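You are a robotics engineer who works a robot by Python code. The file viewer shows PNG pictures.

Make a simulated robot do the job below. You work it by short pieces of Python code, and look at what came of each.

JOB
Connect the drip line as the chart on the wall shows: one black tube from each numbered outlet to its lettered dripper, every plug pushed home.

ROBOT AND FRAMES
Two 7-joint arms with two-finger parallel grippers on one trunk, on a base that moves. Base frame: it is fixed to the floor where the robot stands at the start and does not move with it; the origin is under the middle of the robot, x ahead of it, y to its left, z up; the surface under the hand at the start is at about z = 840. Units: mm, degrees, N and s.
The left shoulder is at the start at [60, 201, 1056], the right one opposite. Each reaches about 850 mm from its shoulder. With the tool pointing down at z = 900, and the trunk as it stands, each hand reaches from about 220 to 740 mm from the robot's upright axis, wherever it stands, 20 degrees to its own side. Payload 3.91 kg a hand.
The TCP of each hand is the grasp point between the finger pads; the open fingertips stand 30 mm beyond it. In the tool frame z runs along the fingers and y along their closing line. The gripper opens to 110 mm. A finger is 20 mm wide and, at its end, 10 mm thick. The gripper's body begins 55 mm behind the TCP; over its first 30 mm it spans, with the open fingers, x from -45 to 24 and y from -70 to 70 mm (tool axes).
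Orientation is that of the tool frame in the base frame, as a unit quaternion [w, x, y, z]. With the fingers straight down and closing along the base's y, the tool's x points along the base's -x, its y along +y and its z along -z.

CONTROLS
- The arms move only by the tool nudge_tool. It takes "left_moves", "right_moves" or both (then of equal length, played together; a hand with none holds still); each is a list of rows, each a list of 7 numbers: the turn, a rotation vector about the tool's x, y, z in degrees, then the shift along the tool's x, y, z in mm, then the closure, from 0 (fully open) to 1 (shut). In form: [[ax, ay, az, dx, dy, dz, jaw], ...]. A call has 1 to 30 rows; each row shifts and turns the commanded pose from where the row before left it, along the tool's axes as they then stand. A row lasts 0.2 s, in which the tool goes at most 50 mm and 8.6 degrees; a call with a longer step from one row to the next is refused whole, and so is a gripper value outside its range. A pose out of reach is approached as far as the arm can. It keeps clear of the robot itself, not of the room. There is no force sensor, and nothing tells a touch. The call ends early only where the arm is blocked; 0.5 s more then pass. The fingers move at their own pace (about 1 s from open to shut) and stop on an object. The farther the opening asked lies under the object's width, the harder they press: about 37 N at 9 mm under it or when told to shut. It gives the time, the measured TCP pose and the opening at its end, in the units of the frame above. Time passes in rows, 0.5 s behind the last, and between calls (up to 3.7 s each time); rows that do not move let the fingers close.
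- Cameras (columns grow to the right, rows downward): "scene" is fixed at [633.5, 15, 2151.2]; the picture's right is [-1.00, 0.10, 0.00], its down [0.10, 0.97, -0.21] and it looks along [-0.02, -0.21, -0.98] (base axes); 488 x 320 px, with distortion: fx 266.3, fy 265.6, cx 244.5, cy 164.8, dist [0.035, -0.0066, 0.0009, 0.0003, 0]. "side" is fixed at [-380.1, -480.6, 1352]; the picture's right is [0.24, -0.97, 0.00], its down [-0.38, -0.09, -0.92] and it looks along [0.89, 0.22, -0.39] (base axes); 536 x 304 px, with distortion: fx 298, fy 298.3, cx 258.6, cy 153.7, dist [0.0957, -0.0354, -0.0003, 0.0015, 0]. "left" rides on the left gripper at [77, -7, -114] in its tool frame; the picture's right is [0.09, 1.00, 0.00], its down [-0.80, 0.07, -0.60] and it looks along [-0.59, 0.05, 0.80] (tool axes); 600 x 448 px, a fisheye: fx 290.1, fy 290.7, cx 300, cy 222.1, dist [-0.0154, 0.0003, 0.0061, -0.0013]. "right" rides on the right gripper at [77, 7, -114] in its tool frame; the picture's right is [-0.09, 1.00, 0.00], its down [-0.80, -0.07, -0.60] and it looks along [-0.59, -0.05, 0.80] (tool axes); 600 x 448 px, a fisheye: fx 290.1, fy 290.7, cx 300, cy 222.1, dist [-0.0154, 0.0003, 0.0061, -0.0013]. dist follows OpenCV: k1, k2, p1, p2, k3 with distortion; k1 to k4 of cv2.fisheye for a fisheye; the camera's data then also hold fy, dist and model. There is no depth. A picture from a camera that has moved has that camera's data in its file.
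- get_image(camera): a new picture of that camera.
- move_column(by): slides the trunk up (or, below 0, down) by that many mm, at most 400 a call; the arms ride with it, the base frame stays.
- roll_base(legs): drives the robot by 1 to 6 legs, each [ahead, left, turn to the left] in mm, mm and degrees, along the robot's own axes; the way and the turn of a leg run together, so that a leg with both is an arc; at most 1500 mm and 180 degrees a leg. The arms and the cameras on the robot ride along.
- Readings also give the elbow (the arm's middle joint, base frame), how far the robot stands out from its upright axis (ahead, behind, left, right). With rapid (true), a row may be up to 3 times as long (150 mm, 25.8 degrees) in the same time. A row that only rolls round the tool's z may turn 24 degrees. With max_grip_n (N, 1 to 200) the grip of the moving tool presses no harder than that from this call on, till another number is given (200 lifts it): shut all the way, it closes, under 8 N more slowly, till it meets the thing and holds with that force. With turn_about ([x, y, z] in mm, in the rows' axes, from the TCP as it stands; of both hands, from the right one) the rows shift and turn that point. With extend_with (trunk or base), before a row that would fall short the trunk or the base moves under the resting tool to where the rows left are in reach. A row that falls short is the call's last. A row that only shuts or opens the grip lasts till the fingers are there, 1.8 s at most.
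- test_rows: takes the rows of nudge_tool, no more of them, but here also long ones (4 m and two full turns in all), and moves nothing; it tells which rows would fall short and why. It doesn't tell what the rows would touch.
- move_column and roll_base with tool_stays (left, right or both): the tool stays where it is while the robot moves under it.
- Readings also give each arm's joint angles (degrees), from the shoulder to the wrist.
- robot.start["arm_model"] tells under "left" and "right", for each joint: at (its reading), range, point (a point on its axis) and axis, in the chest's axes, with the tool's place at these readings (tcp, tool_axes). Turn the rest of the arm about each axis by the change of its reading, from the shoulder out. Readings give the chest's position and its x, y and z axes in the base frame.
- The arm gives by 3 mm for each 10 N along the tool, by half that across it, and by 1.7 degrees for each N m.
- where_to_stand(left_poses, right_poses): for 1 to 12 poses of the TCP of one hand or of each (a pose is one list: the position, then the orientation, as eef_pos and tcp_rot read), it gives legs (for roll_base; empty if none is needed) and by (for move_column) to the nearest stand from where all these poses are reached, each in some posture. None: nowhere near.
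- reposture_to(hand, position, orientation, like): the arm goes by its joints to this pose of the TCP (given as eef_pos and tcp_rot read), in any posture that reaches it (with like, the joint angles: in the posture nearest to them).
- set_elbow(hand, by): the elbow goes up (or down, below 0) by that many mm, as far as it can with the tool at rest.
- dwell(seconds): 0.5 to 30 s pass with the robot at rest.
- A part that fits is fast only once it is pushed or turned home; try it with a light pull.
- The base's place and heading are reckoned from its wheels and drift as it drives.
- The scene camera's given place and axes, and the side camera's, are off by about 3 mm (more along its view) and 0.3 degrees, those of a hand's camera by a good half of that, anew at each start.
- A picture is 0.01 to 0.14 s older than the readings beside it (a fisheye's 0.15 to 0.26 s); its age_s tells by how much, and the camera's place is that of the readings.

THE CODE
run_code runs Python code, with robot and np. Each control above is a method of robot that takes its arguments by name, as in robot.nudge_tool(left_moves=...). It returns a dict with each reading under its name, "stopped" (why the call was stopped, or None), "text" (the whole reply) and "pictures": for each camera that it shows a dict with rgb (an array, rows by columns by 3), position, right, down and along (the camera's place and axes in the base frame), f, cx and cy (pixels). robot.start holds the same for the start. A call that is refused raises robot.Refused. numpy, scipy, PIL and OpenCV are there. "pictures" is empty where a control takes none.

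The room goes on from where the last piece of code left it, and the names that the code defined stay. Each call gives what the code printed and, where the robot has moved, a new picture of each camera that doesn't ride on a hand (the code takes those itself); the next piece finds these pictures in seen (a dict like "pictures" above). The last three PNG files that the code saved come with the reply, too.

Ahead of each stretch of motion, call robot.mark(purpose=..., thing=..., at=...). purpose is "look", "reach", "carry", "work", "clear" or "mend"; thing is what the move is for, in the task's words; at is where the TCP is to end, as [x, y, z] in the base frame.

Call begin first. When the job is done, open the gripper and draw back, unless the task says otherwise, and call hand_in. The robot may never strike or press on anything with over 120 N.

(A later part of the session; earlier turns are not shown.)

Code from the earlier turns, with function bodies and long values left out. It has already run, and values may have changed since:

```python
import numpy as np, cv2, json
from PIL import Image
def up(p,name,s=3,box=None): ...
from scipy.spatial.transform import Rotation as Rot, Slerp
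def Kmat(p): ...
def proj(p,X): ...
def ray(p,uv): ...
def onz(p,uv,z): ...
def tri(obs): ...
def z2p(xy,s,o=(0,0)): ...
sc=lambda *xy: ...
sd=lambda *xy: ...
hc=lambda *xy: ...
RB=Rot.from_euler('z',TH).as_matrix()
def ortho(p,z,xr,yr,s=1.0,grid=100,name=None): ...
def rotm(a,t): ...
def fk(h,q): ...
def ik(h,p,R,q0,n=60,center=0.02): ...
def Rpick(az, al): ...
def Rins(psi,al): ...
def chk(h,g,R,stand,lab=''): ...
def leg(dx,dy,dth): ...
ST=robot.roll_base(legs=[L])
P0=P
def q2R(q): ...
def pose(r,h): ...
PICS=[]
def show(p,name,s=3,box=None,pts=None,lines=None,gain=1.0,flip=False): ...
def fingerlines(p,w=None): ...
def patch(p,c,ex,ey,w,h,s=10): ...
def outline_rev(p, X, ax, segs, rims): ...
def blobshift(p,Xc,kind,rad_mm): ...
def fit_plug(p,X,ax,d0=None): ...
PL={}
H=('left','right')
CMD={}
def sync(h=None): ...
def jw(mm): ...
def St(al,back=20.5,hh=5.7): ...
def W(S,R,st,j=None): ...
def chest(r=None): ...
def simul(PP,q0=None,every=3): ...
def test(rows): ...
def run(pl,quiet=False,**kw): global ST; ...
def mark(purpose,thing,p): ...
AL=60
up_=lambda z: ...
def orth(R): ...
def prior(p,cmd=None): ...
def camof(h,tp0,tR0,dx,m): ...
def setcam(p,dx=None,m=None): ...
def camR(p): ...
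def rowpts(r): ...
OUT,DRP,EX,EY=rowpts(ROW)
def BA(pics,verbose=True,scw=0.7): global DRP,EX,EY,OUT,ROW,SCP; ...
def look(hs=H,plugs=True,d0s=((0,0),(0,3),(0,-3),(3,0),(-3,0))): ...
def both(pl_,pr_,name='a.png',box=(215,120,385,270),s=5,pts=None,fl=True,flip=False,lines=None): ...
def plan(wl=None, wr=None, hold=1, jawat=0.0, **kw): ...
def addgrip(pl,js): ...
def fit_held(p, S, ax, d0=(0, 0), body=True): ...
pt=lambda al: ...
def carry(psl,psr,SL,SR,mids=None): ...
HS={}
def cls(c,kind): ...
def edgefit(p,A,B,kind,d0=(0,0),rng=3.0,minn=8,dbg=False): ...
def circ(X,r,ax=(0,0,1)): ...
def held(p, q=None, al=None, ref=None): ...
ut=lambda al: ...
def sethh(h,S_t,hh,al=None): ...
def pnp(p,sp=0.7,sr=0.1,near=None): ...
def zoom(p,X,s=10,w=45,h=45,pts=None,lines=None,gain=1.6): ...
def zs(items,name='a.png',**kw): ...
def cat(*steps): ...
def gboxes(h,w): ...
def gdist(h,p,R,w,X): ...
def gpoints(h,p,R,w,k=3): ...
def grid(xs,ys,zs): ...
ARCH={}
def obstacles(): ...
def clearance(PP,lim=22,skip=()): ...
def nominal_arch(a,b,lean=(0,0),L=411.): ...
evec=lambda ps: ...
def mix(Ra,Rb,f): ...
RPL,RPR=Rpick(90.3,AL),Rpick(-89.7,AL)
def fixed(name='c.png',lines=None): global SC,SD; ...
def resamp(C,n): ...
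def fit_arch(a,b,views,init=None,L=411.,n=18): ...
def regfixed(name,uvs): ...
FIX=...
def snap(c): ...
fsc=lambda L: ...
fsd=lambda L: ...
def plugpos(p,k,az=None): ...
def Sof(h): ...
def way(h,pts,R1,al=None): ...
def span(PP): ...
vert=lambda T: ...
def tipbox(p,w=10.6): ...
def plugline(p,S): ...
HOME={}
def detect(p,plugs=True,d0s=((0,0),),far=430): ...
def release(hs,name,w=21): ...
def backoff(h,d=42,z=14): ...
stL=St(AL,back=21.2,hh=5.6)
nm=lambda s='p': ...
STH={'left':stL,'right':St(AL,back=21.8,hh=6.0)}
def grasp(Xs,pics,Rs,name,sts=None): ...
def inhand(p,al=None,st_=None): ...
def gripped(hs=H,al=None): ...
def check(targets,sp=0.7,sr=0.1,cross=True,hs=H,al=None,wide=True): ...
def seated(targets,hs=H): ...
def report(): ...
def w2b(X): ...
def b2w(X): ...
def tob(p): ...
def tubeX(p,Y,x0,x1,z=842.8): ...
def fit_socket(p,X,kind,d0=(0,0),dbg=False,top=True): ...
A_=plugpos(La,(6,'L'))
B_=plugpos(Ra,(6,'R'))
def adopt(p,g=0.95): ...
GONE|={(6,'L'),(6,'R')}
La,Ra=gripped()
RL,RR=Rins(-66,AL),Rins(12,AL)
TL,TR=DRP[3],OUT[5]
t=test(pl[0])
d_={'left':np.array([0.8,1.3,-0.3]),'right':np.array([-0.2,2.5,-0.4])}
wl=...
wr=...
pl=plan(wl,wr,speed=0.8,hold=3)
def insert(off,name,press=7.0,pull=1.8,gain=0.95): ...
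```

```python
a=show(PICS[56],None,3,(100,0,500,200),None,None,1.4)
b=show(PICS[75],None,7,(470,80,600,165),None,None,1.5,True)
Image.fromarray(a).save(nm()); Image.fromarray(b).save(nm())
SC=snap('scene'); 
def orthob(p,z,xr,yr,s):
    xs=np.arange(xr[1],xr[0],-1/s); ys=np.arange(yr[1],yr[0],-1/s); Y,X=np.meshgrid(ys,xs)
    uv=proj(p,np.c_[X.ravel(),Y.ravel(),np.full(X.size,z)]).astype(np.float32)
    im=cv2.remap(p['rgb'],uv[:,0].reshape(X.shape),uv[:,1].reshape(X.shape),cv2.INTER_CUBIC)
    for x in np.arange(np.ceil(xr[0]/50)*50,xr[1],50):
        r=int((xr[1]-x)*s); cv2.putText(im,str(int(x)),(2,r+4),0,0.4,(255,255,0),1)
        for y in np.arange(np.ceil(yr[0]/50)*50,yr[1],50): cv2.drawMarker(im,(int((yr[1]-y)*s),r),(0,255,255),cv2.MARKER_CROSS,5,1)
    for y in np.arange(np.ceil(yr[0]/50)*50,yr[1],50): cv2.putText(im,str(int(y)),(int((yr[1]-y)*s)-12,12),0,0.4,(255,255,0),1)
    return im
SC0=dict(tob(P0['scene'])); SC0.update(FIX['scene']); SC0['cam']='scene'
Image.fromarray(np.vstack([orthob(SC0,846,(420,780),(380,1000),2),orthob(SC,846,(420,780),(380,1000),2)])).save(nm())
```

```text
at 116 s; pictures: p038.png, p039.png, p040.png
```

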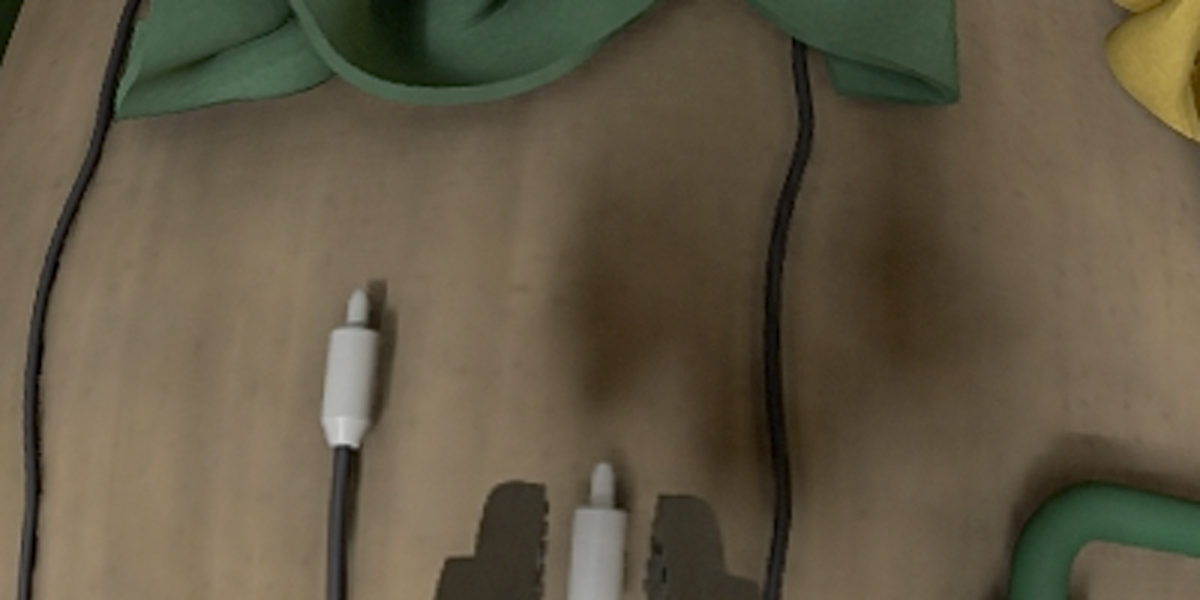

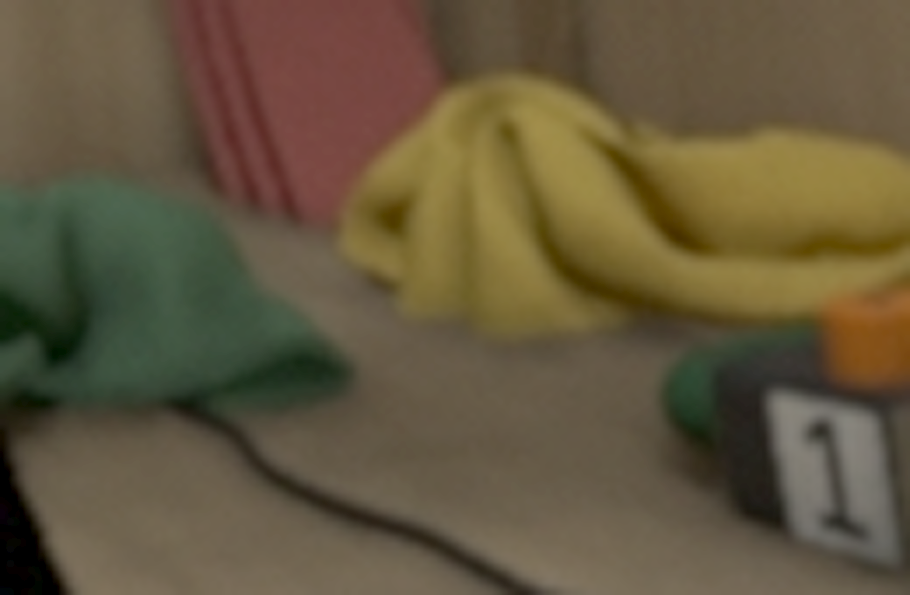

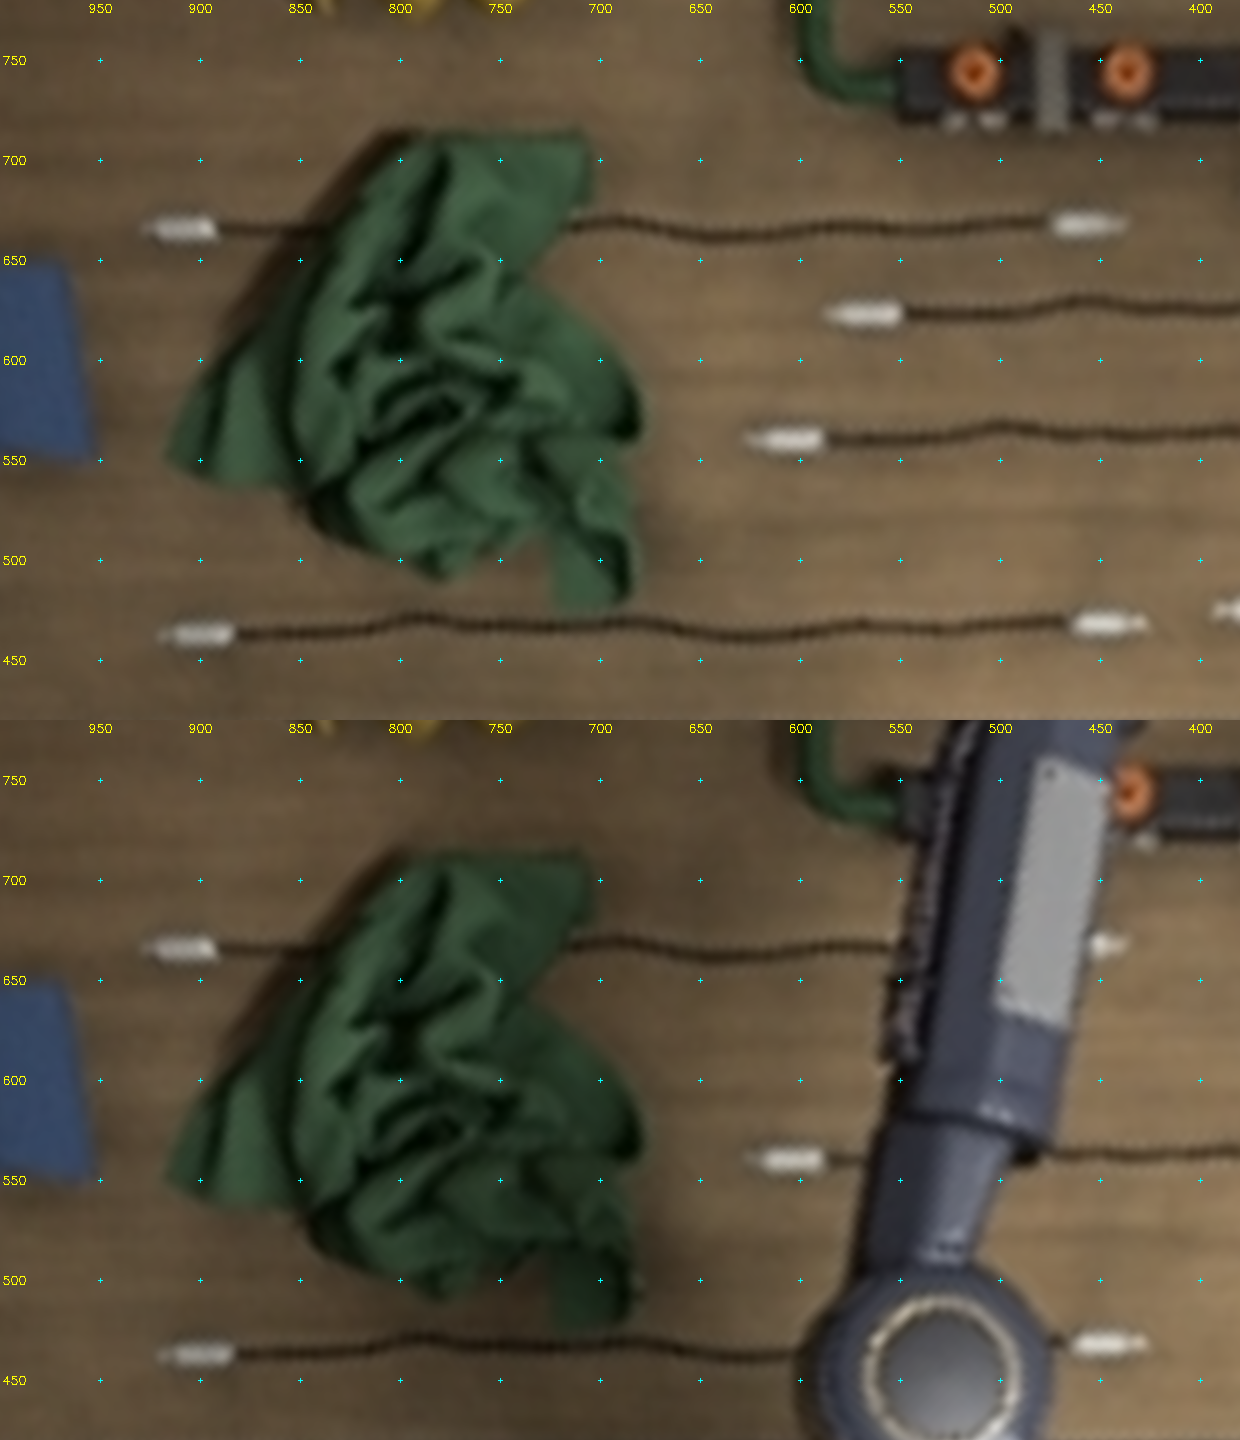

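```python
print('pot',w2b(tri([(P0['side'],z2p((110,355),3)),(P0['left'],hc(1195,360))])[0]),'jar',w2b(tri([(P0['side'],z2p((184,355),3)),(P0['left'],hc(1140,582))])[0]))
PL[(9,'L')]=np.array([666,919,846.7]); PL[(8,'L')]=np.array([463,910,846.7]); print(PL[(9,'R')],PL[(8,'R')],PL[(5,'L')],PL[(5,'R')])
def reach(h,S,R,stand,s=None,q0=None):
    Rz=Rot.from_euler('z',stand[2],degrees=True).as_matrix(); c=np.array([stand[0]+3,stand[1],1056.])
    p=np.array(S,float)-R@(STH[h] if s is None else s); q,e,pts=ik(h,Rz.T@(p-c),Rz.T@R,q0 if q0 is not None else ST[h+'_joint angles'],n=80,center=0.03)
    print(h,np.round(S),'e%.0f'%e,np.round(q),'elbow',np.round(Rz@pts[3]+c))
s2=(108,238,34); s3=(138,240,0); qr=[0,50,25,90,-65,80,-35]; ql=[10,45,20,95,-65,68,-45]
reach('right',PL[(9,'R')],RPR,s2,q0=qr); reach('right',[622,130,852],RPR,s2,q0=qr); reach('right',[622,130,852],RPR,s3,q0=qr)
reach('left',[660,595,847],RPL,s3,q0=ql)
for i in (2,1,0): reach('left',DRP[i]+up_(16),Rins(-60,AL),s3,q0=[30,60,50,65,-10,45,-70])
for i in (0,3,1): reach('right',OUT[i]+up_(16),Rins(18,AL),s3,q0=[-20,70,28,80,-125,50,110])
reach('right',PL[(8,'R')],RPR,s3,q0=qr); reach('left',PL[(8,'L')],RPL,s3,q0=ql); reach('right',PL[(5,'R')],RPR,s3,q0=qr)
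print(ST['robot x, y, heading'],ST['stands out'])
```

```text
pot [-86.6 641.4 988.9] jar [ -78.7 1047.6  937.8]
[667.9 446.3 846.7] [469.7 437.6 846.7] [560.3 620.1 846.7] [562.8 144.6 846.7]
right [668. 446. 847.] e0 [-19.  79. -14.  37. -24.  94. -36.] elbow [ 486.  346. 1155.]
right [622 130 852] e0 [  1.  37. -10. 108. -49.  59. -29.] elbow [ 493.  136. 1310.]
right [622 130 852] e0 [-29.  59.  -5.  86. -43.  69. -36.] elbow [ 451.  113. 1270.]
left [660 595 847] e0 [ -4.  48. -11.  90. -54.  56. -55.] elbow [ 449.  502. 1276.]
left [830. 364. 964.] e0 [ 31.  58.  44.  68.   2.  40. -77.] elbow [ 445.  641. 1176.]
left [830. 439. 964.] e0 [ 36.  57.  43.  62.   5.  49. -83.] elbow [ 430.  661. 1171.]
left [829. 513. 964.] e0 [ 39.  58.  41.  52.   7.  61. -88.] elbow [ 423.  673. 1160.]
right [734. 512. 900.] e0 [ -48.   75.   -0.   69. -107.   35.  114.] elbow [ 417.  237. 1222.]
right [735. 289. 900.] e0 [   3.   62.   38.  106. -145.   52.  111.] elbow [ 496.  -29. 1203.]
right [734. 438. 900.] e0 [ -32.   68.   15.   85. -126.   44.  119.] elbow [ 464.  152. 1234.]
right [470. 438. 847.] e0 [-62.  85.  -2.  48. -20.  92. -21.] elbow [ 357.  310. 1184.]
left [463. 910. 847.] e0 [ 38.  30. -16.  98. -62.  25. -89.] elbow [ 331.  641. 1296.]
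right [563. 145. 847.] e0 [-33.  56.  -2.  97. -44.  66. -27.] elbow [ 435.  117. 1286.]
[159.4, -32.1, -49.3] [728.0, 287.0, 499.0, 308.0]
at 116 s; pictures: none, as the robot has not moved
```

```python
ARCH['6D']=nominal_arch(OUT[5],DRP[3],(0,0))
release(H,'plugs in dripper D and outlet 6',21)
CMD['left'][0]=CMD['left'][0]+[1.3,3.0,-1.2]; CMD['right'][0]=CMD['right'][0]+[2.2,-1.9,2]
R1r=Rpick(-124,AL)
wl=[backoff('left',45,26),W([730,420,1030],mix(RL,RPL,0.4),stL),W([625,455,955],RPL,stL)]
wr=[backoff('right',50,14),W([630,60,940],mix(RR,R1r,0.4),STH['right']),W([585,-30,930],R1r,STH['right'])]
pl=plan(wl,wr,speed=0.95,hold=0); print(len(pl[0]['left'])); clearance(pl[1]); simul(pl[1],every=5); t=test(pl[0]); print(t)
if t.startswith('every'):
    mark('clear','plugs in dripper D and outlet 6',wl[-1][0]); run(pl); fixed(nm(),lines=list(ARCH.values())); print(ST['stands out'])
```

```text
16
  near: left sockets row 0 / 16 17 tip [833. 301. 948.] 
  near: left plants row 0 / 16 20 body [ 885.  390. 1030.] 
  near: left arch6D row 0 / 16 14 tip [830. 290. 976.] [13, 37, 59, 78, 98, 118, 138, 150, 148, 139, 134, 132, 128, 126, 122, 120]
  near: right sockets row 0 / 16 18 tip [727. 134. 884.] 
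  near: right arch6D row 0 / 16 16 tip [736. 141. 912.] [16, 41, 56, 69, 82, 96, 111, 123, 133, 133, 132, 132, 128, 116, 104, 96]
  hand-hand min 87 at row 15
left 4 [ 39.  51.  55.  56. -23.  73. -74.] e0 wrist [ 707.  514. 1198.]
left 9 [ 29.  37.  38.  69. -38.  77. -72.] e0 wrist [ 672.  442. 1244.]
left 14 [ 12.  34.  20.  91. -61.  76. -57.] e0 wrist [ 630.  334. 1169.]
left 15 [ 10.  34.  18.  93. -63.  76. -55.] e0 wrist [ 626.  325. 1158.]
right 4 [  -6.   40.   27.  113. -102.   38.   83.] e0 wrist [ 510.   58. 1113.]
right 9 [ -4.  40.  29.  96. -51.  62.  17.] e0 wrist [ 582.   51. 1174.]
right 14 [-10.  52.  19.  79. -43.  91.  -9.] e0 wrist [ 653.   76. 1139.]
right 15 [-12.  53.  17.  78. -42.  93. -11.] e0 wrist [ 658.   78. 1132.]
every row is in reach
left tcp [623.1 424.6 981.2] meas-cmd [-2.1 -2.9  0.8] open 20.7 q [21.5, 36.8, 34.7, 93.4, -69.8, 83.6, -52.1] elbow [ 377.  464. 1288.]
right tcp [600.6  -6.9 954.2] meas-cmd [-0.2 -0.2 -0.8] open 20.6 q [-3.1, 55.5, 32.3, 78.7, -50.6, 99.2, -5.1] elbow [ 469. -149. 1240.]
chest [ 130.8  103.8 1055.3] t 121.9
[589.0, 287.0, 443.0, 330.0]
at 122 s; pictures: scene, side, p041.png
```

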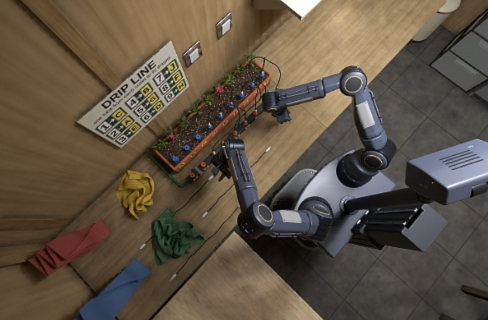

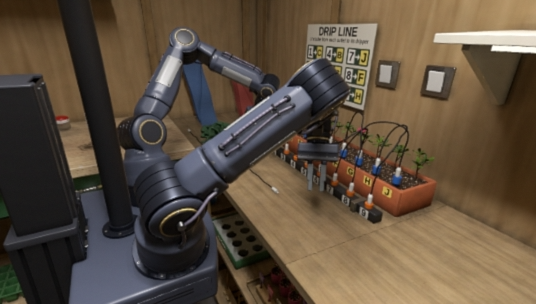

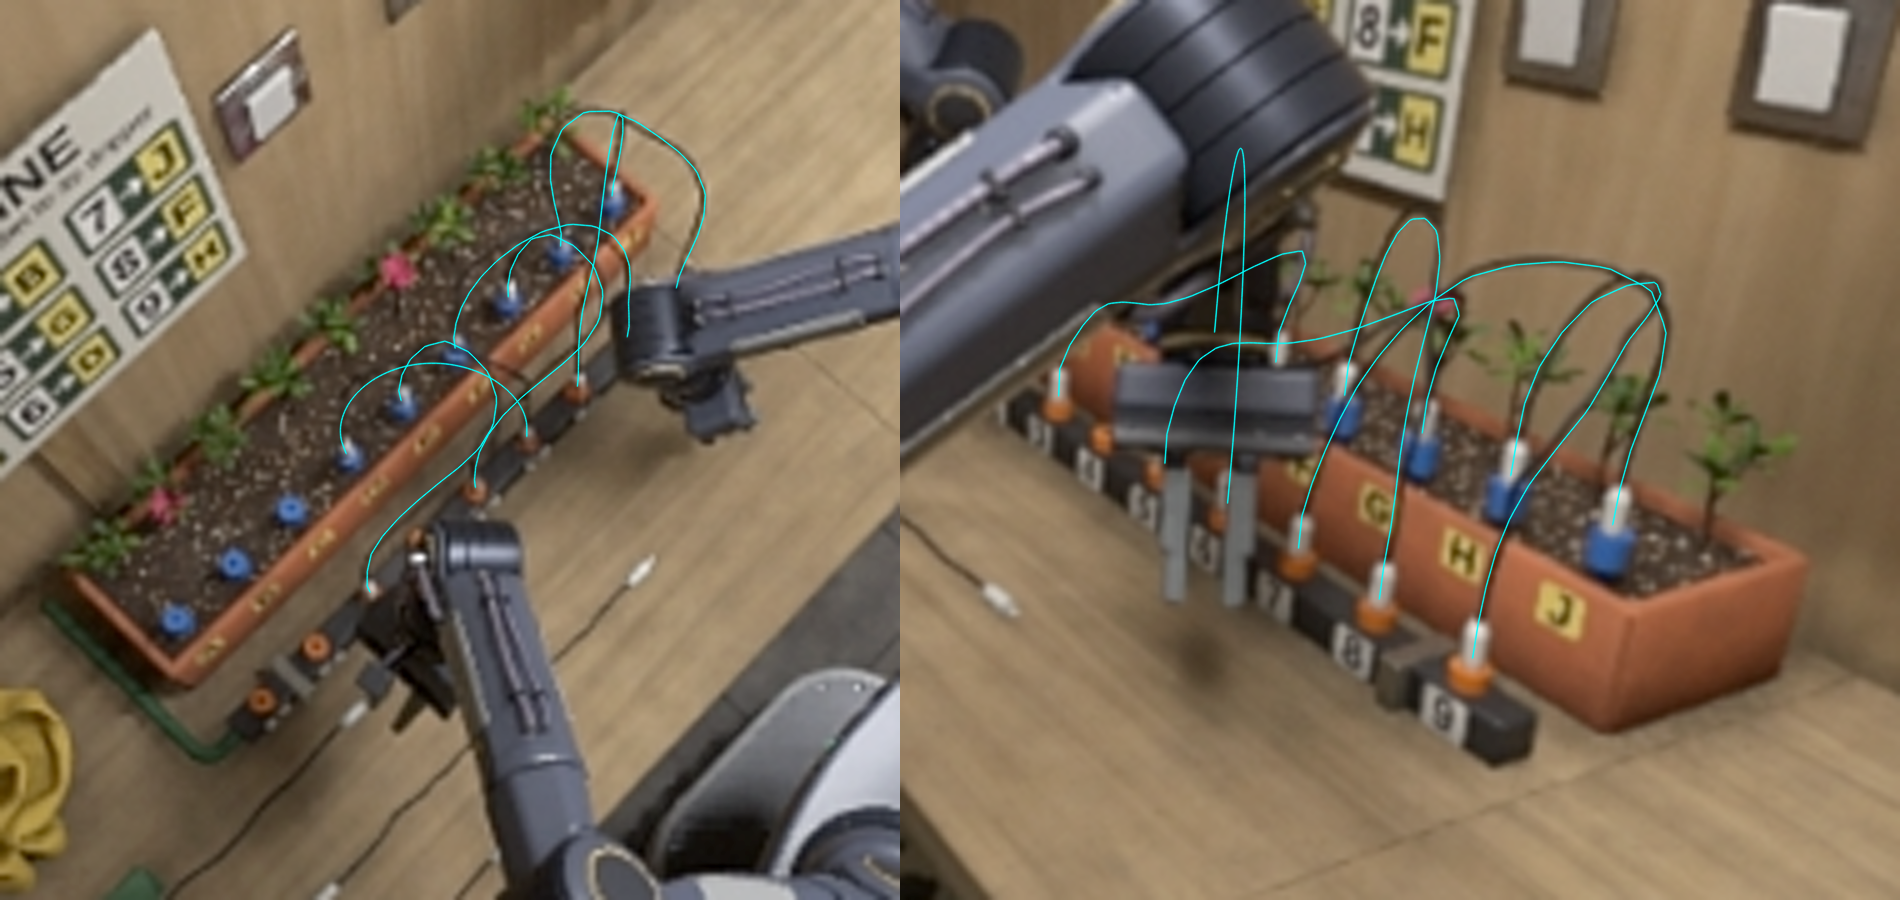

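```python
def basepose():
    x,y,hd=ST['robot x, y, heading']; p=w2b([x,y,0]); return np.array([p[0],p[1],hd+np.degrees(-np.arctan2(RB[1,0],RB[0,0]))])
def legto(s):
    b=basepose(); Rz=Rot.from_euler('z',b[2],degrees=True).as_matrix()[:2,:2]; d=Rz.T@(np.array(s[:2])-b[:2]); return leg(d[0],d[1],s[2]-b[2])
def sweep(L,hs=H,n=12):
    b=basepose(); PP={h:[] for h in hs}; Bs=[]
    for f in np.linspace(0,1,n):
        t=np.radians(L[2]*f); V=np.eye(2) if abs(t)<1e-6 else np.array([[np.sin(t),-(1-np.cos(t))],[1-np.cos(t),np.sin(t)]])/t
        d=Rot.from_euler('z',b[2],degrees=True).as_matrix()[:2,:2]@V@np.array(L[:2])*f; Rz=Rot.from_euler('z',t).as_matrix(); c=np.r_[b[:2],0]
        Bs.append(np.r_[b[:2]+d,b[2]+L[2]*f])
        for h in hs: PP[h].append((Rz@(CMD[h][0]-c)+c+np.r_[d,0],Rz@CMD[h][1],CMD[h][2]))
    ext=[(x+160*abs(np.cos(np.radians(a)))+120*abs(np.sin(np.radians(a)))+90) for x,y,a in Bs]; print('base front max X',max(ext))
    return PP
print(basepose()); L=legto(s2); print(L); PP=sweep(L); clearance(PP,lim=40); print(PP['left'][-1][0],PP['right'][-1][0])
mark('reach','black tube under the green cloth, for outlet 1 to dripper C',PP['right'][-1][0])
ST=robot.roll_base(legs=[L]); print(ST['stopped'],basepose()); sync(); report()
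La,Ra=look(d0s=[(a,b) for a in(0,-4,4,-8,8) for b in(0,-4,4,-8,8)])
show(Ra,nm(),2,None,np.vstack([OUT,DRP,PL[(9,'R')],PL[(5,'R')]]),None,1.2); show(La,nm(),2,None,np.vstack([OUT,DRP,PL[(8,'L')],PL[(9,'L')]]),None,1.2)
```

```text
[127.1 100.9  -0. ]
[22.112406996768904, 138.76058821945276, 34.019999999999996]
base front max X 407.3666014876243
  near: right arch7J row 1 / 12 40 body2 [750.  53. 994.] [40, 39, 53, 76, 101, 135, 173, 207, 243, 281, 320, 359]
  near: right arch5G row 1 / 12 2 body2 [ 723.   77. 1031.] [25, 1, 7, 17, 30, 47, 71, 97, 130, 165, 198, 234]
  near: right arch3E row 4 / 12 8 body2 [ 726.  206. 1019.] [98, 65, 36, 19, 8, 17, 33, 51, 69, 91, 116, 145]
  near: right arch6D row 3 / 12 25 body2 [ 747.  159. 1025.] [96, 63, 37, 25, 43, 61, 84, 117, 150, 174, 204, 237]
  hand-hand min 87 at row 7
[338.1 787.3 980.4] [560.7 413.8 955. ]
None [108.  241.2  33. ]
left tcp [350.  781.2 980.5] meas-cmd [0. 0. 0.] open 20.7 q [21.5, 36.8, 34.7, 93.4, -69.8, 83.6, -52.1] elbow [ 120.  680. 1282.]
right tcp [565.  404.5 954.9] meas-cmd [0. 0. 0.] open 20.6 q [-3.2, 55.5, 32.2, 78.6, -50.6, 99.4, -5.2] elbow [ 533.  213. 1242.]
chest [ 111.4  243.8 1054.6] t 124.2
left 101 [(8, 'L')]
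right 102 [('o', 1), ('o', 2), ('o', 3), ('o', 4), ('d', 0), ('d', 1), (8, 'R')]
at 124 s; pictures: scene, side, p042.png, p043.png
```

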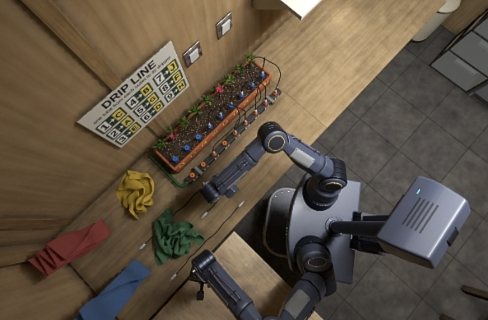

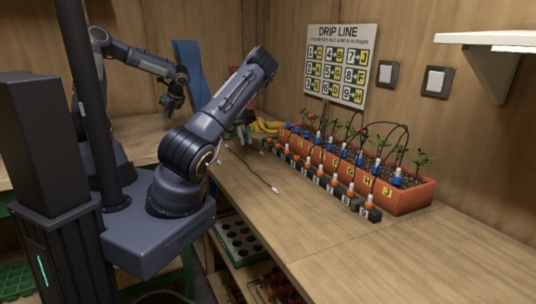

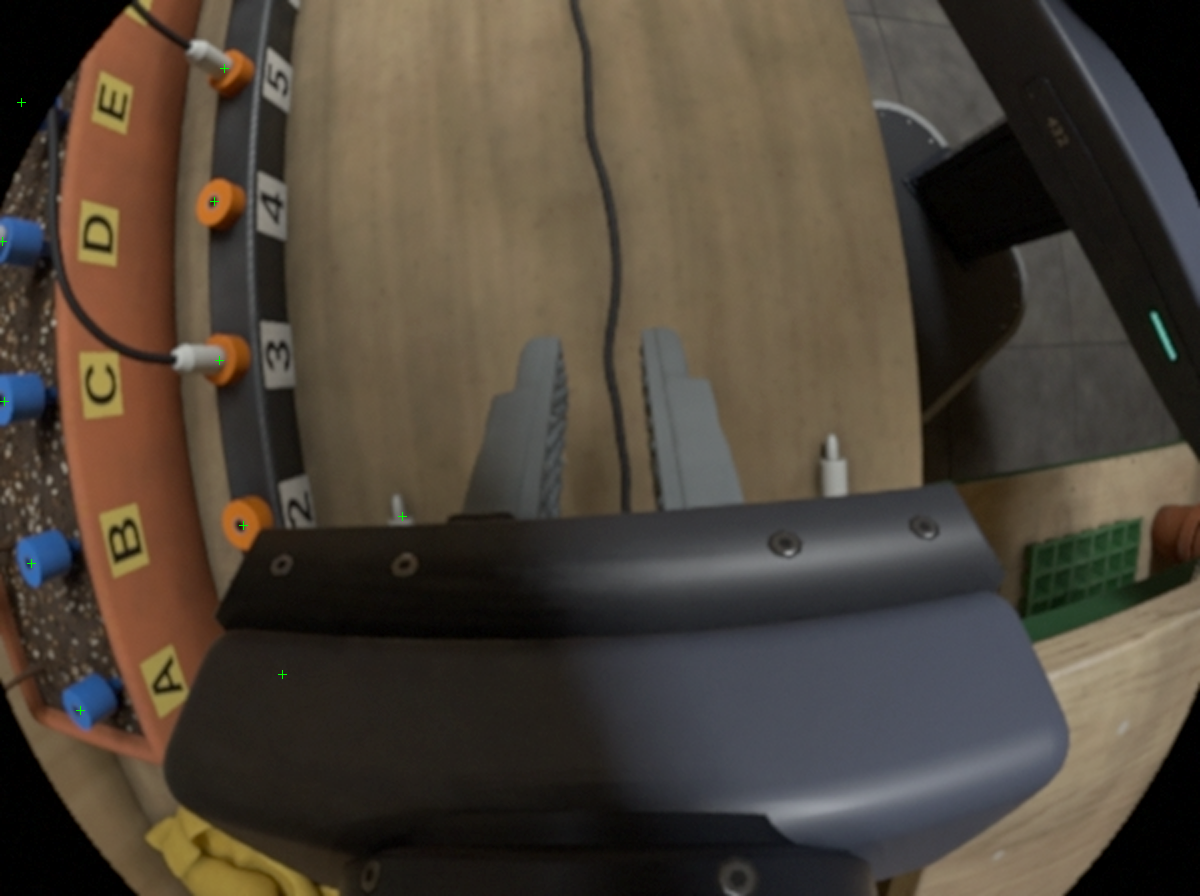

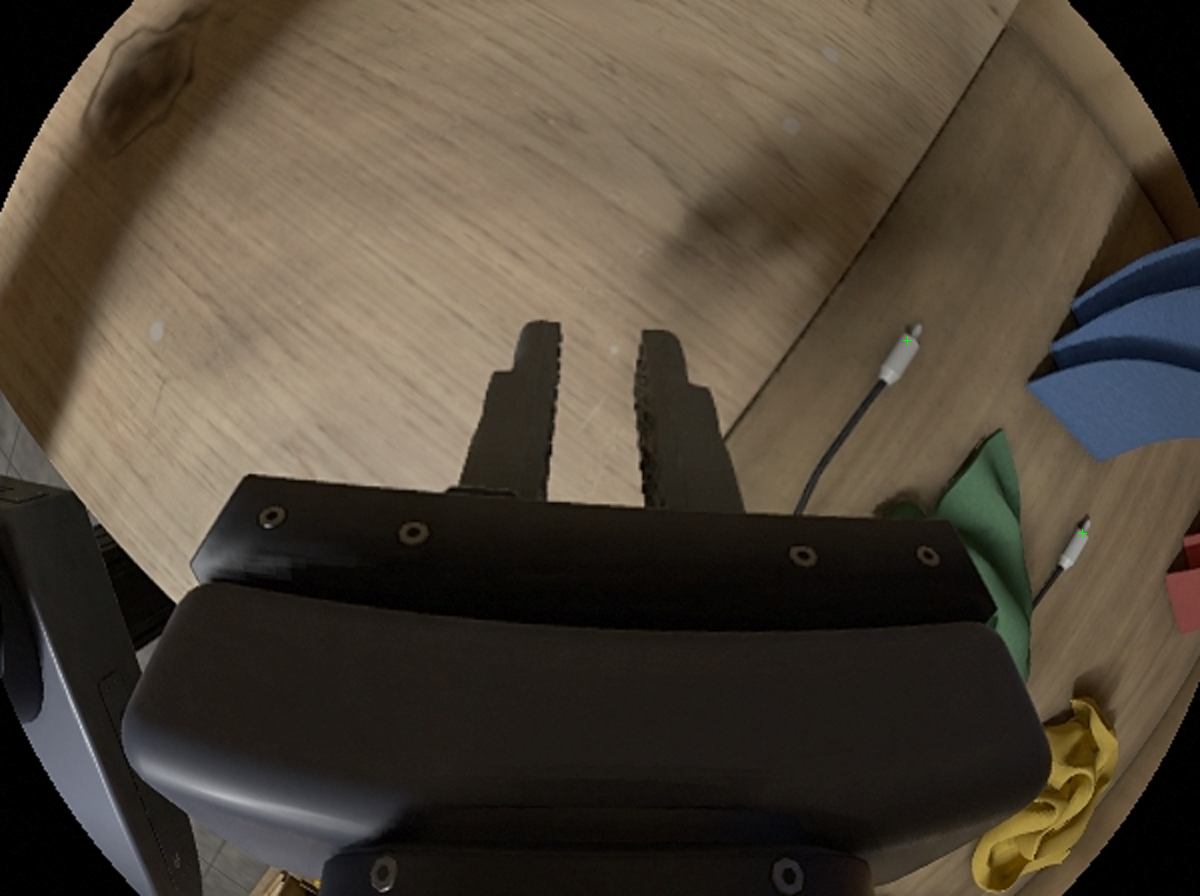

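```python
pnp(Ra,2,0.3); adopt(Ra)
wr=[W([640,430,915],RPR,STH['right']),W(PL[(9,'R')]+up_(34),RPR,STH['right'])]
pl=plan(None,wr,speed=0.7,hold=3); clearance(pl[1]); simul(pl[1],every=9); t=test(pl[0]); print(t)
if t.startswith('every'):
    mark('reach','black tube under the green cloth, for outlet 1 to dripper C',wr[-1][0]); run(pl)
    Ra,=look(['right']); pnp(Ra,1.5,0.2); B_=plugpos(Ra,(9,'R'))
    show(Ra,nm(),2,None,np.vstack([OUT,DRP,B_]),None,1.2); fixed(nm(),lines=list(ARCH.values()))
```

```text
pnp right [-0.72  0.72 -0.97 -0.55 -0.01  0.09] n 7 rms 0.20 max 0.4 est-cmd [-0.46  1.09 -0.84]
  hand-hand min 86 at row 0
right 8 [-15.  75.   7.  37. -42. 101. -31.] e0 wrist [ 667.  577. 1083.]
every row is in reach
left tcp [350.3 780.9 980.6] meas-cmd [ 0.3 -0.3  0.1] open 20.7 q [21.5, 36.7, 34.7, 93.5, -69.8, 83.5, -52.1] elbow [ 120.  680. 1282.]
right tcp [666.3 474.6 903.7] meas-cmd [-1.5  0.2 -2. ] open 20.6 q [-8.9, 76.5, 25.4, 38.4, -58.0, 105.0, -26.7] elbow [ 532.  298. 1144.]
chest [ 111.7  243.9 1054.6] t 126.8
right 103 [('o', 1), ('o', 2), ('d', 0), ('d', 2), (8, 'R')]
 pnp right [ 0.94 -0.31  0.47 -0.18  0.09  0.14] n 5 rms 0.25 max 0.5 est-cmd [ 0.21  0.07 -0.12]
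(9, 'R') [667.9 446.3 846.7] was [667.9 446.3 846.7] 17 0.12
at 127 s; pictures: scene, side, p044.png, p045.png
```

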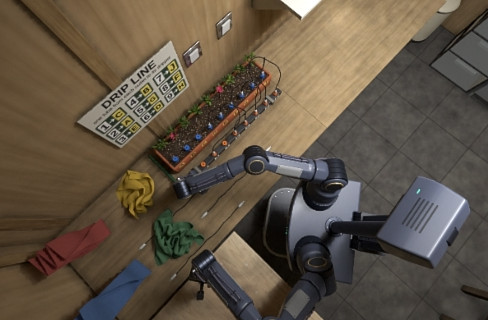

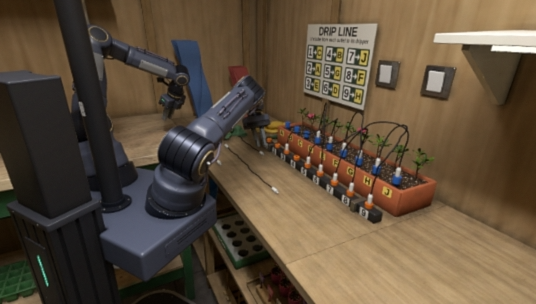

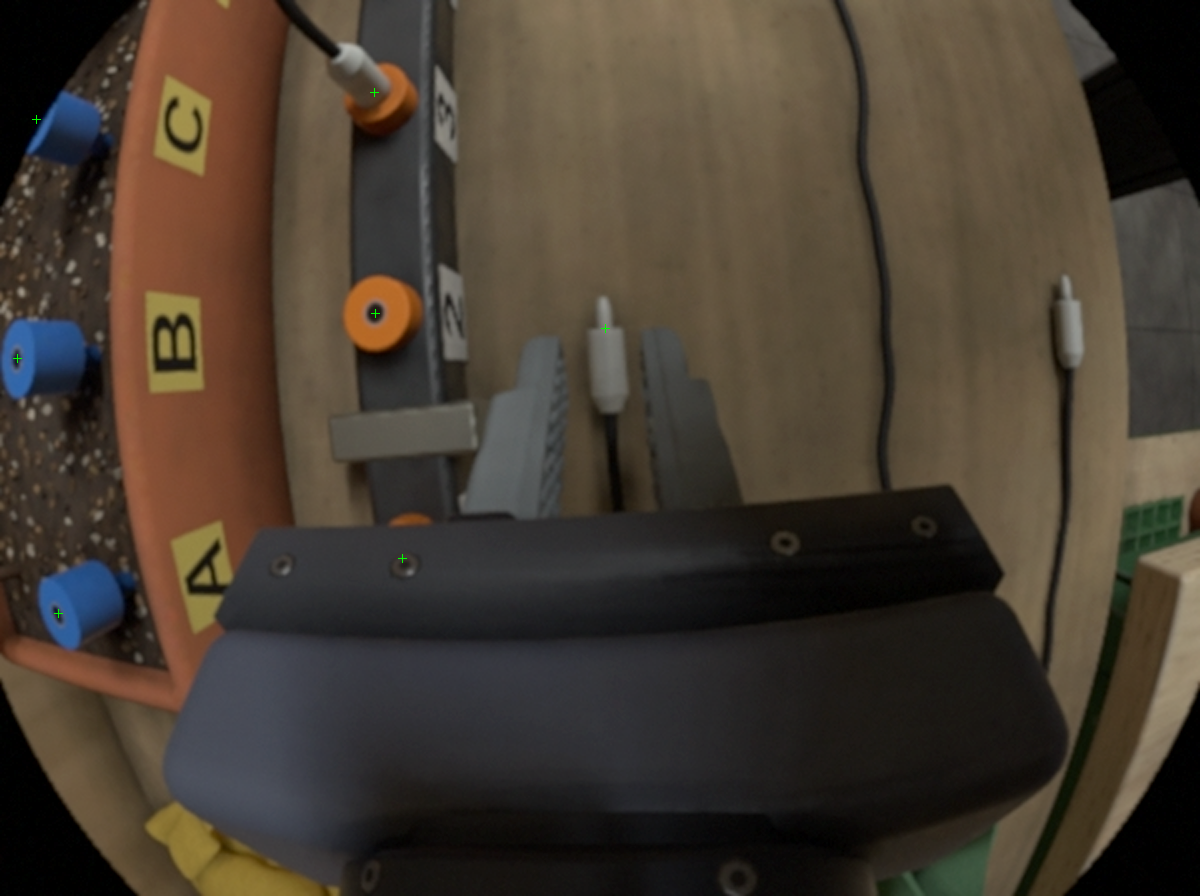

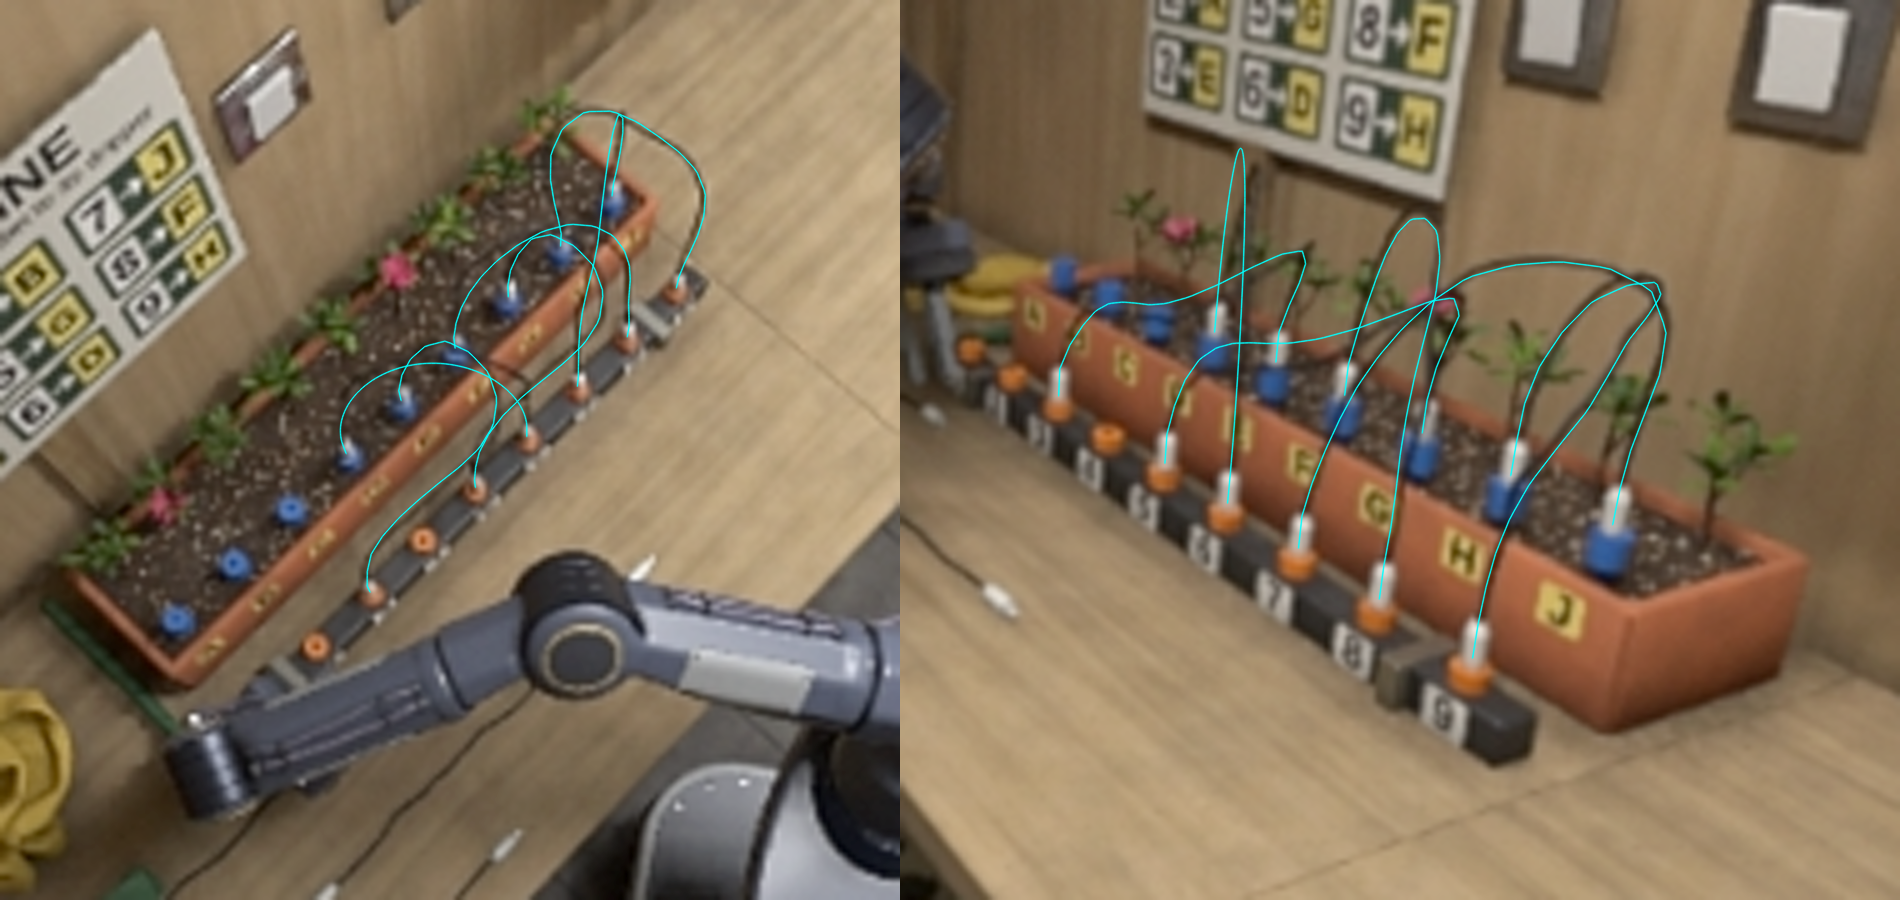

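```python
grasp({'right':B_},[Ra],{'right':RPR},'plug of the black tube under the green cloth')
GONE|={(9,'R'),(9,'L')}
Ra,=gripped(['right'])
wr=[W([664,420,851],RPR,HS['right']),W([648,362,852],RPR,HS['right'])]
pl=plan(None,wr,speed=0.3,hold=0); clearance(pl[1]); t=test(pl[0]); print(t)
if t.startswith('every'):
    mark('work','draw the black tube out from under the green cloth',wr[-1][0]); run(pl)
def cloth():
    S1=snap('scene'); Image.fromarray(np.vstack([orthob(SC0,846,(420,780),(380,1000),1.6),orthob(S1,846,(420,780),(380,1000),1.6)])).save(nm())
cloth()
```

```text
left tcp [350.3 780.9 980.6] meas-cmd [ 0.3 -0.3  0.1] open 20.7 q [21.5, 36.7, 34.8, 93.4, -69.7, 83.6, -52.2] elbow [ 120.  680. 1282.]
right tcp [666.8 472.3 872.3] meas-cmd [-1.  -2.1  0.6] open 10.9 q [-7.4, 78.9, 26.4, 39.5, -59.7, 102.1, -25.0] elbow [ 534.  300. 1127.]
chest [ 111.7  244.  1054.9] t 128.7
right 106 [('o', 1), ('o', 2), (8, 'R')]
 pnp right [-0.68  0.91  0.18 -0.02 -0.01  0.2 ] n 3 rms 0.31 max 0.6 est-cmd [-1.04 -0.13  0.86]
right in hand [11.4 -0.1 36.2] hh seen 5.3 back 21.6 17
  near: right manifold row 0 / 8 22 finger [712. 472. 876.] 
  near: right sockets row 1 / 8 16 body [736. 523. 884.] 
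  hand-hand min 153 at row 0
every row is in reach
left tcp [350.3 780.2 979.9] meas-cmd [ 0.4 -1.  -0.6] open 20.7 q [21.5, 36.7, 34.8, 93.4, -69.7, 83.6, -52.2] elbow [ 120.  680. 1282.]
right tcp [648.6 388.6 877.4] meas-cmd [ 0.9 -1.3 -0.2] open 10.9 q [2.0, 64.2, 26.3, 68.7, -58.0, 92.9, -16.3] elbow [ 556.  219. 1189.]
chest [ 111.7  243.6 1054.9] t 130.7
at 131 s; pictures: scene, side, p046.png, p047.png
```

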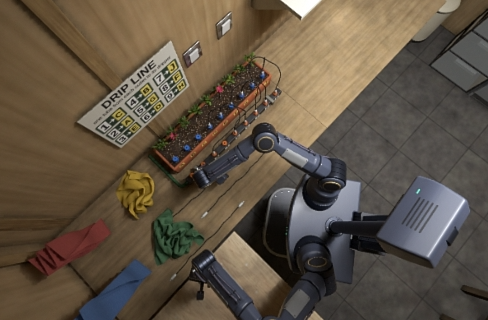

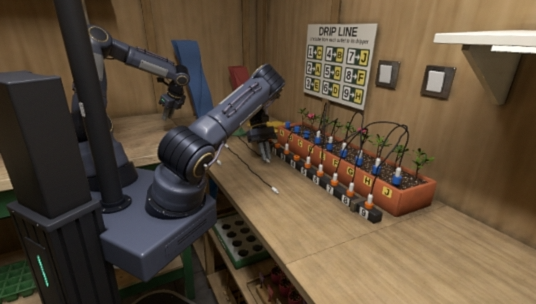

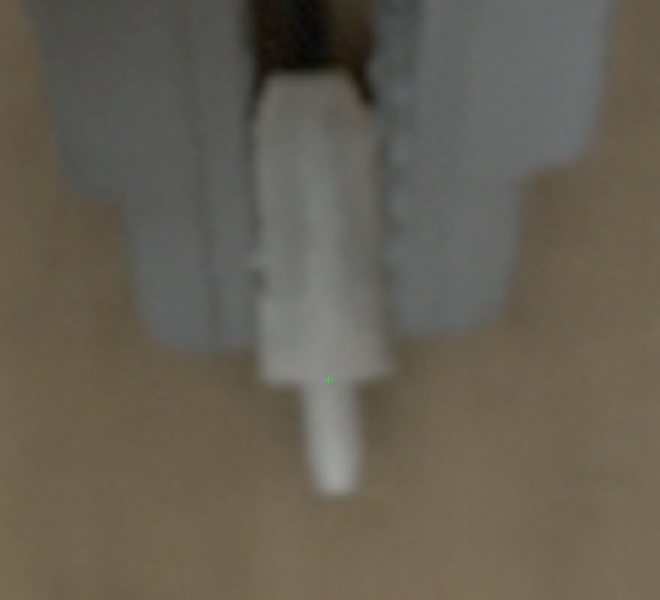

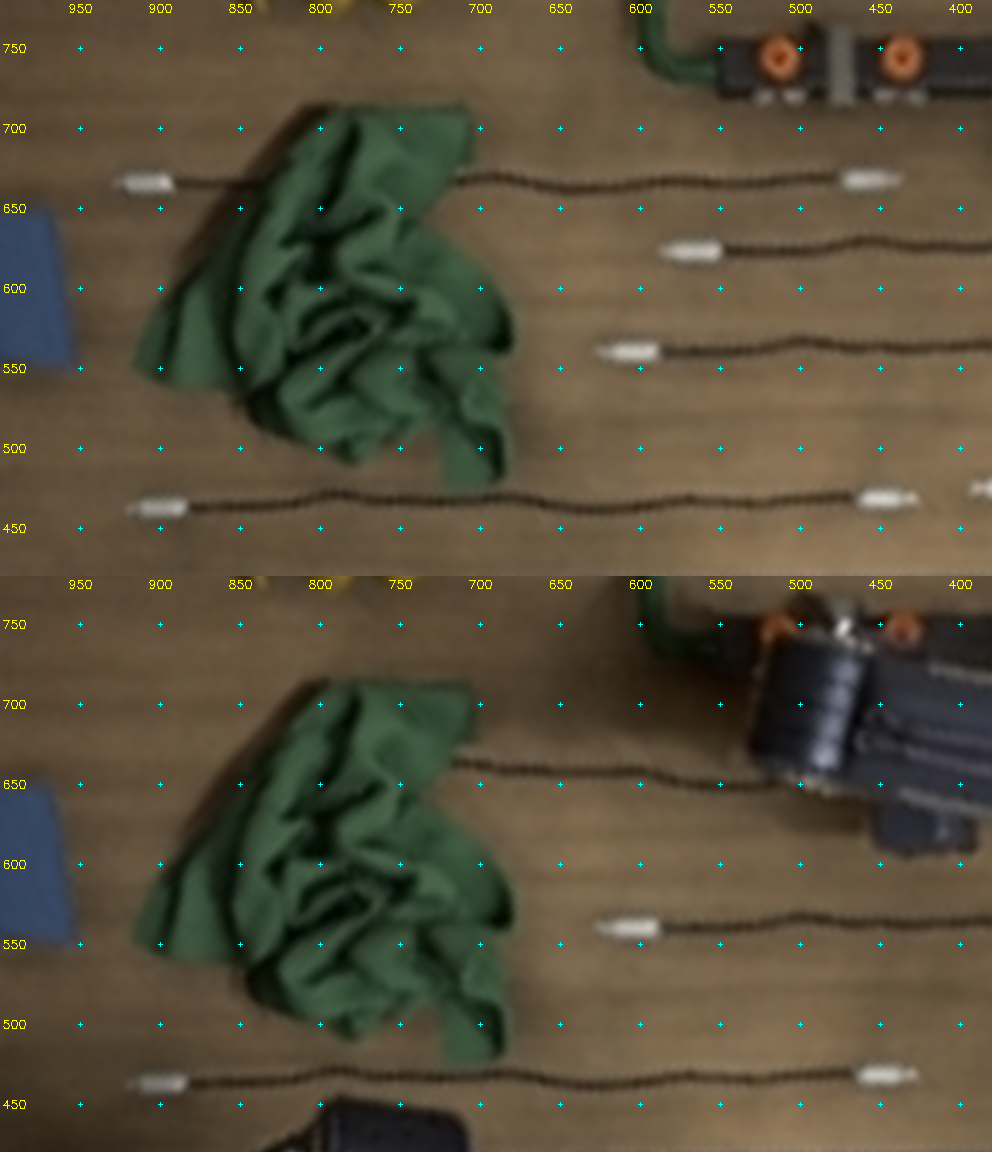

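```python
wr=[W([632,300,853],RPR,HS['right']),W([622,130,860],RPR,HS['right'])]
pl=plan(None,wr,speed=0.55,hold=0); clearance(pl[1]); t=test(pl[0]); print(t)
if t.startswith('every'):
    mark('work','draw the black tube out from under the green cloth',wr[-1][0]); run(pl)
cloth()
print(basepose()); s3=(135,238,0); L=legto(s3); print(L); PP=sweep(L,['left']); clearance(PP,lim=60); print(PP['left'][-1][0])
```

```text
near: right sockets row 0 / 11 21 body [725. 445. 884.] 
  hand-hand min 179 at row 0
every row is in reach
left tcp [350.6 779.9 980.1] meas-cmd [ 0.6 -1.3 -0.4] open 20.7 q [21.5, 36.9, 34.7, 93.3, -69.8, 83.6, -52.1] elbow [ 121.  682. 1288.]
right tcp [620.3 159.5 881.6] meas-cmd [-1.4  1.6 -4. ] open 10.9 q [28.0, 37.6, 25.4, 108.3, -64.2, 74.5, -18.8] elbow [ 522.   48. 1278.]
chest [ 111.5  241.7 1056.2] t 134.1
[108.1 241.1  32.9]
[25.252085676807145, -10.751585996686618, -32.88]
base front max X 400.4627960674252
  hand-hand min 93 at row 11
[631.3 560.2 980.5]
at 134 s; pictures: scene, side, p048.png
```

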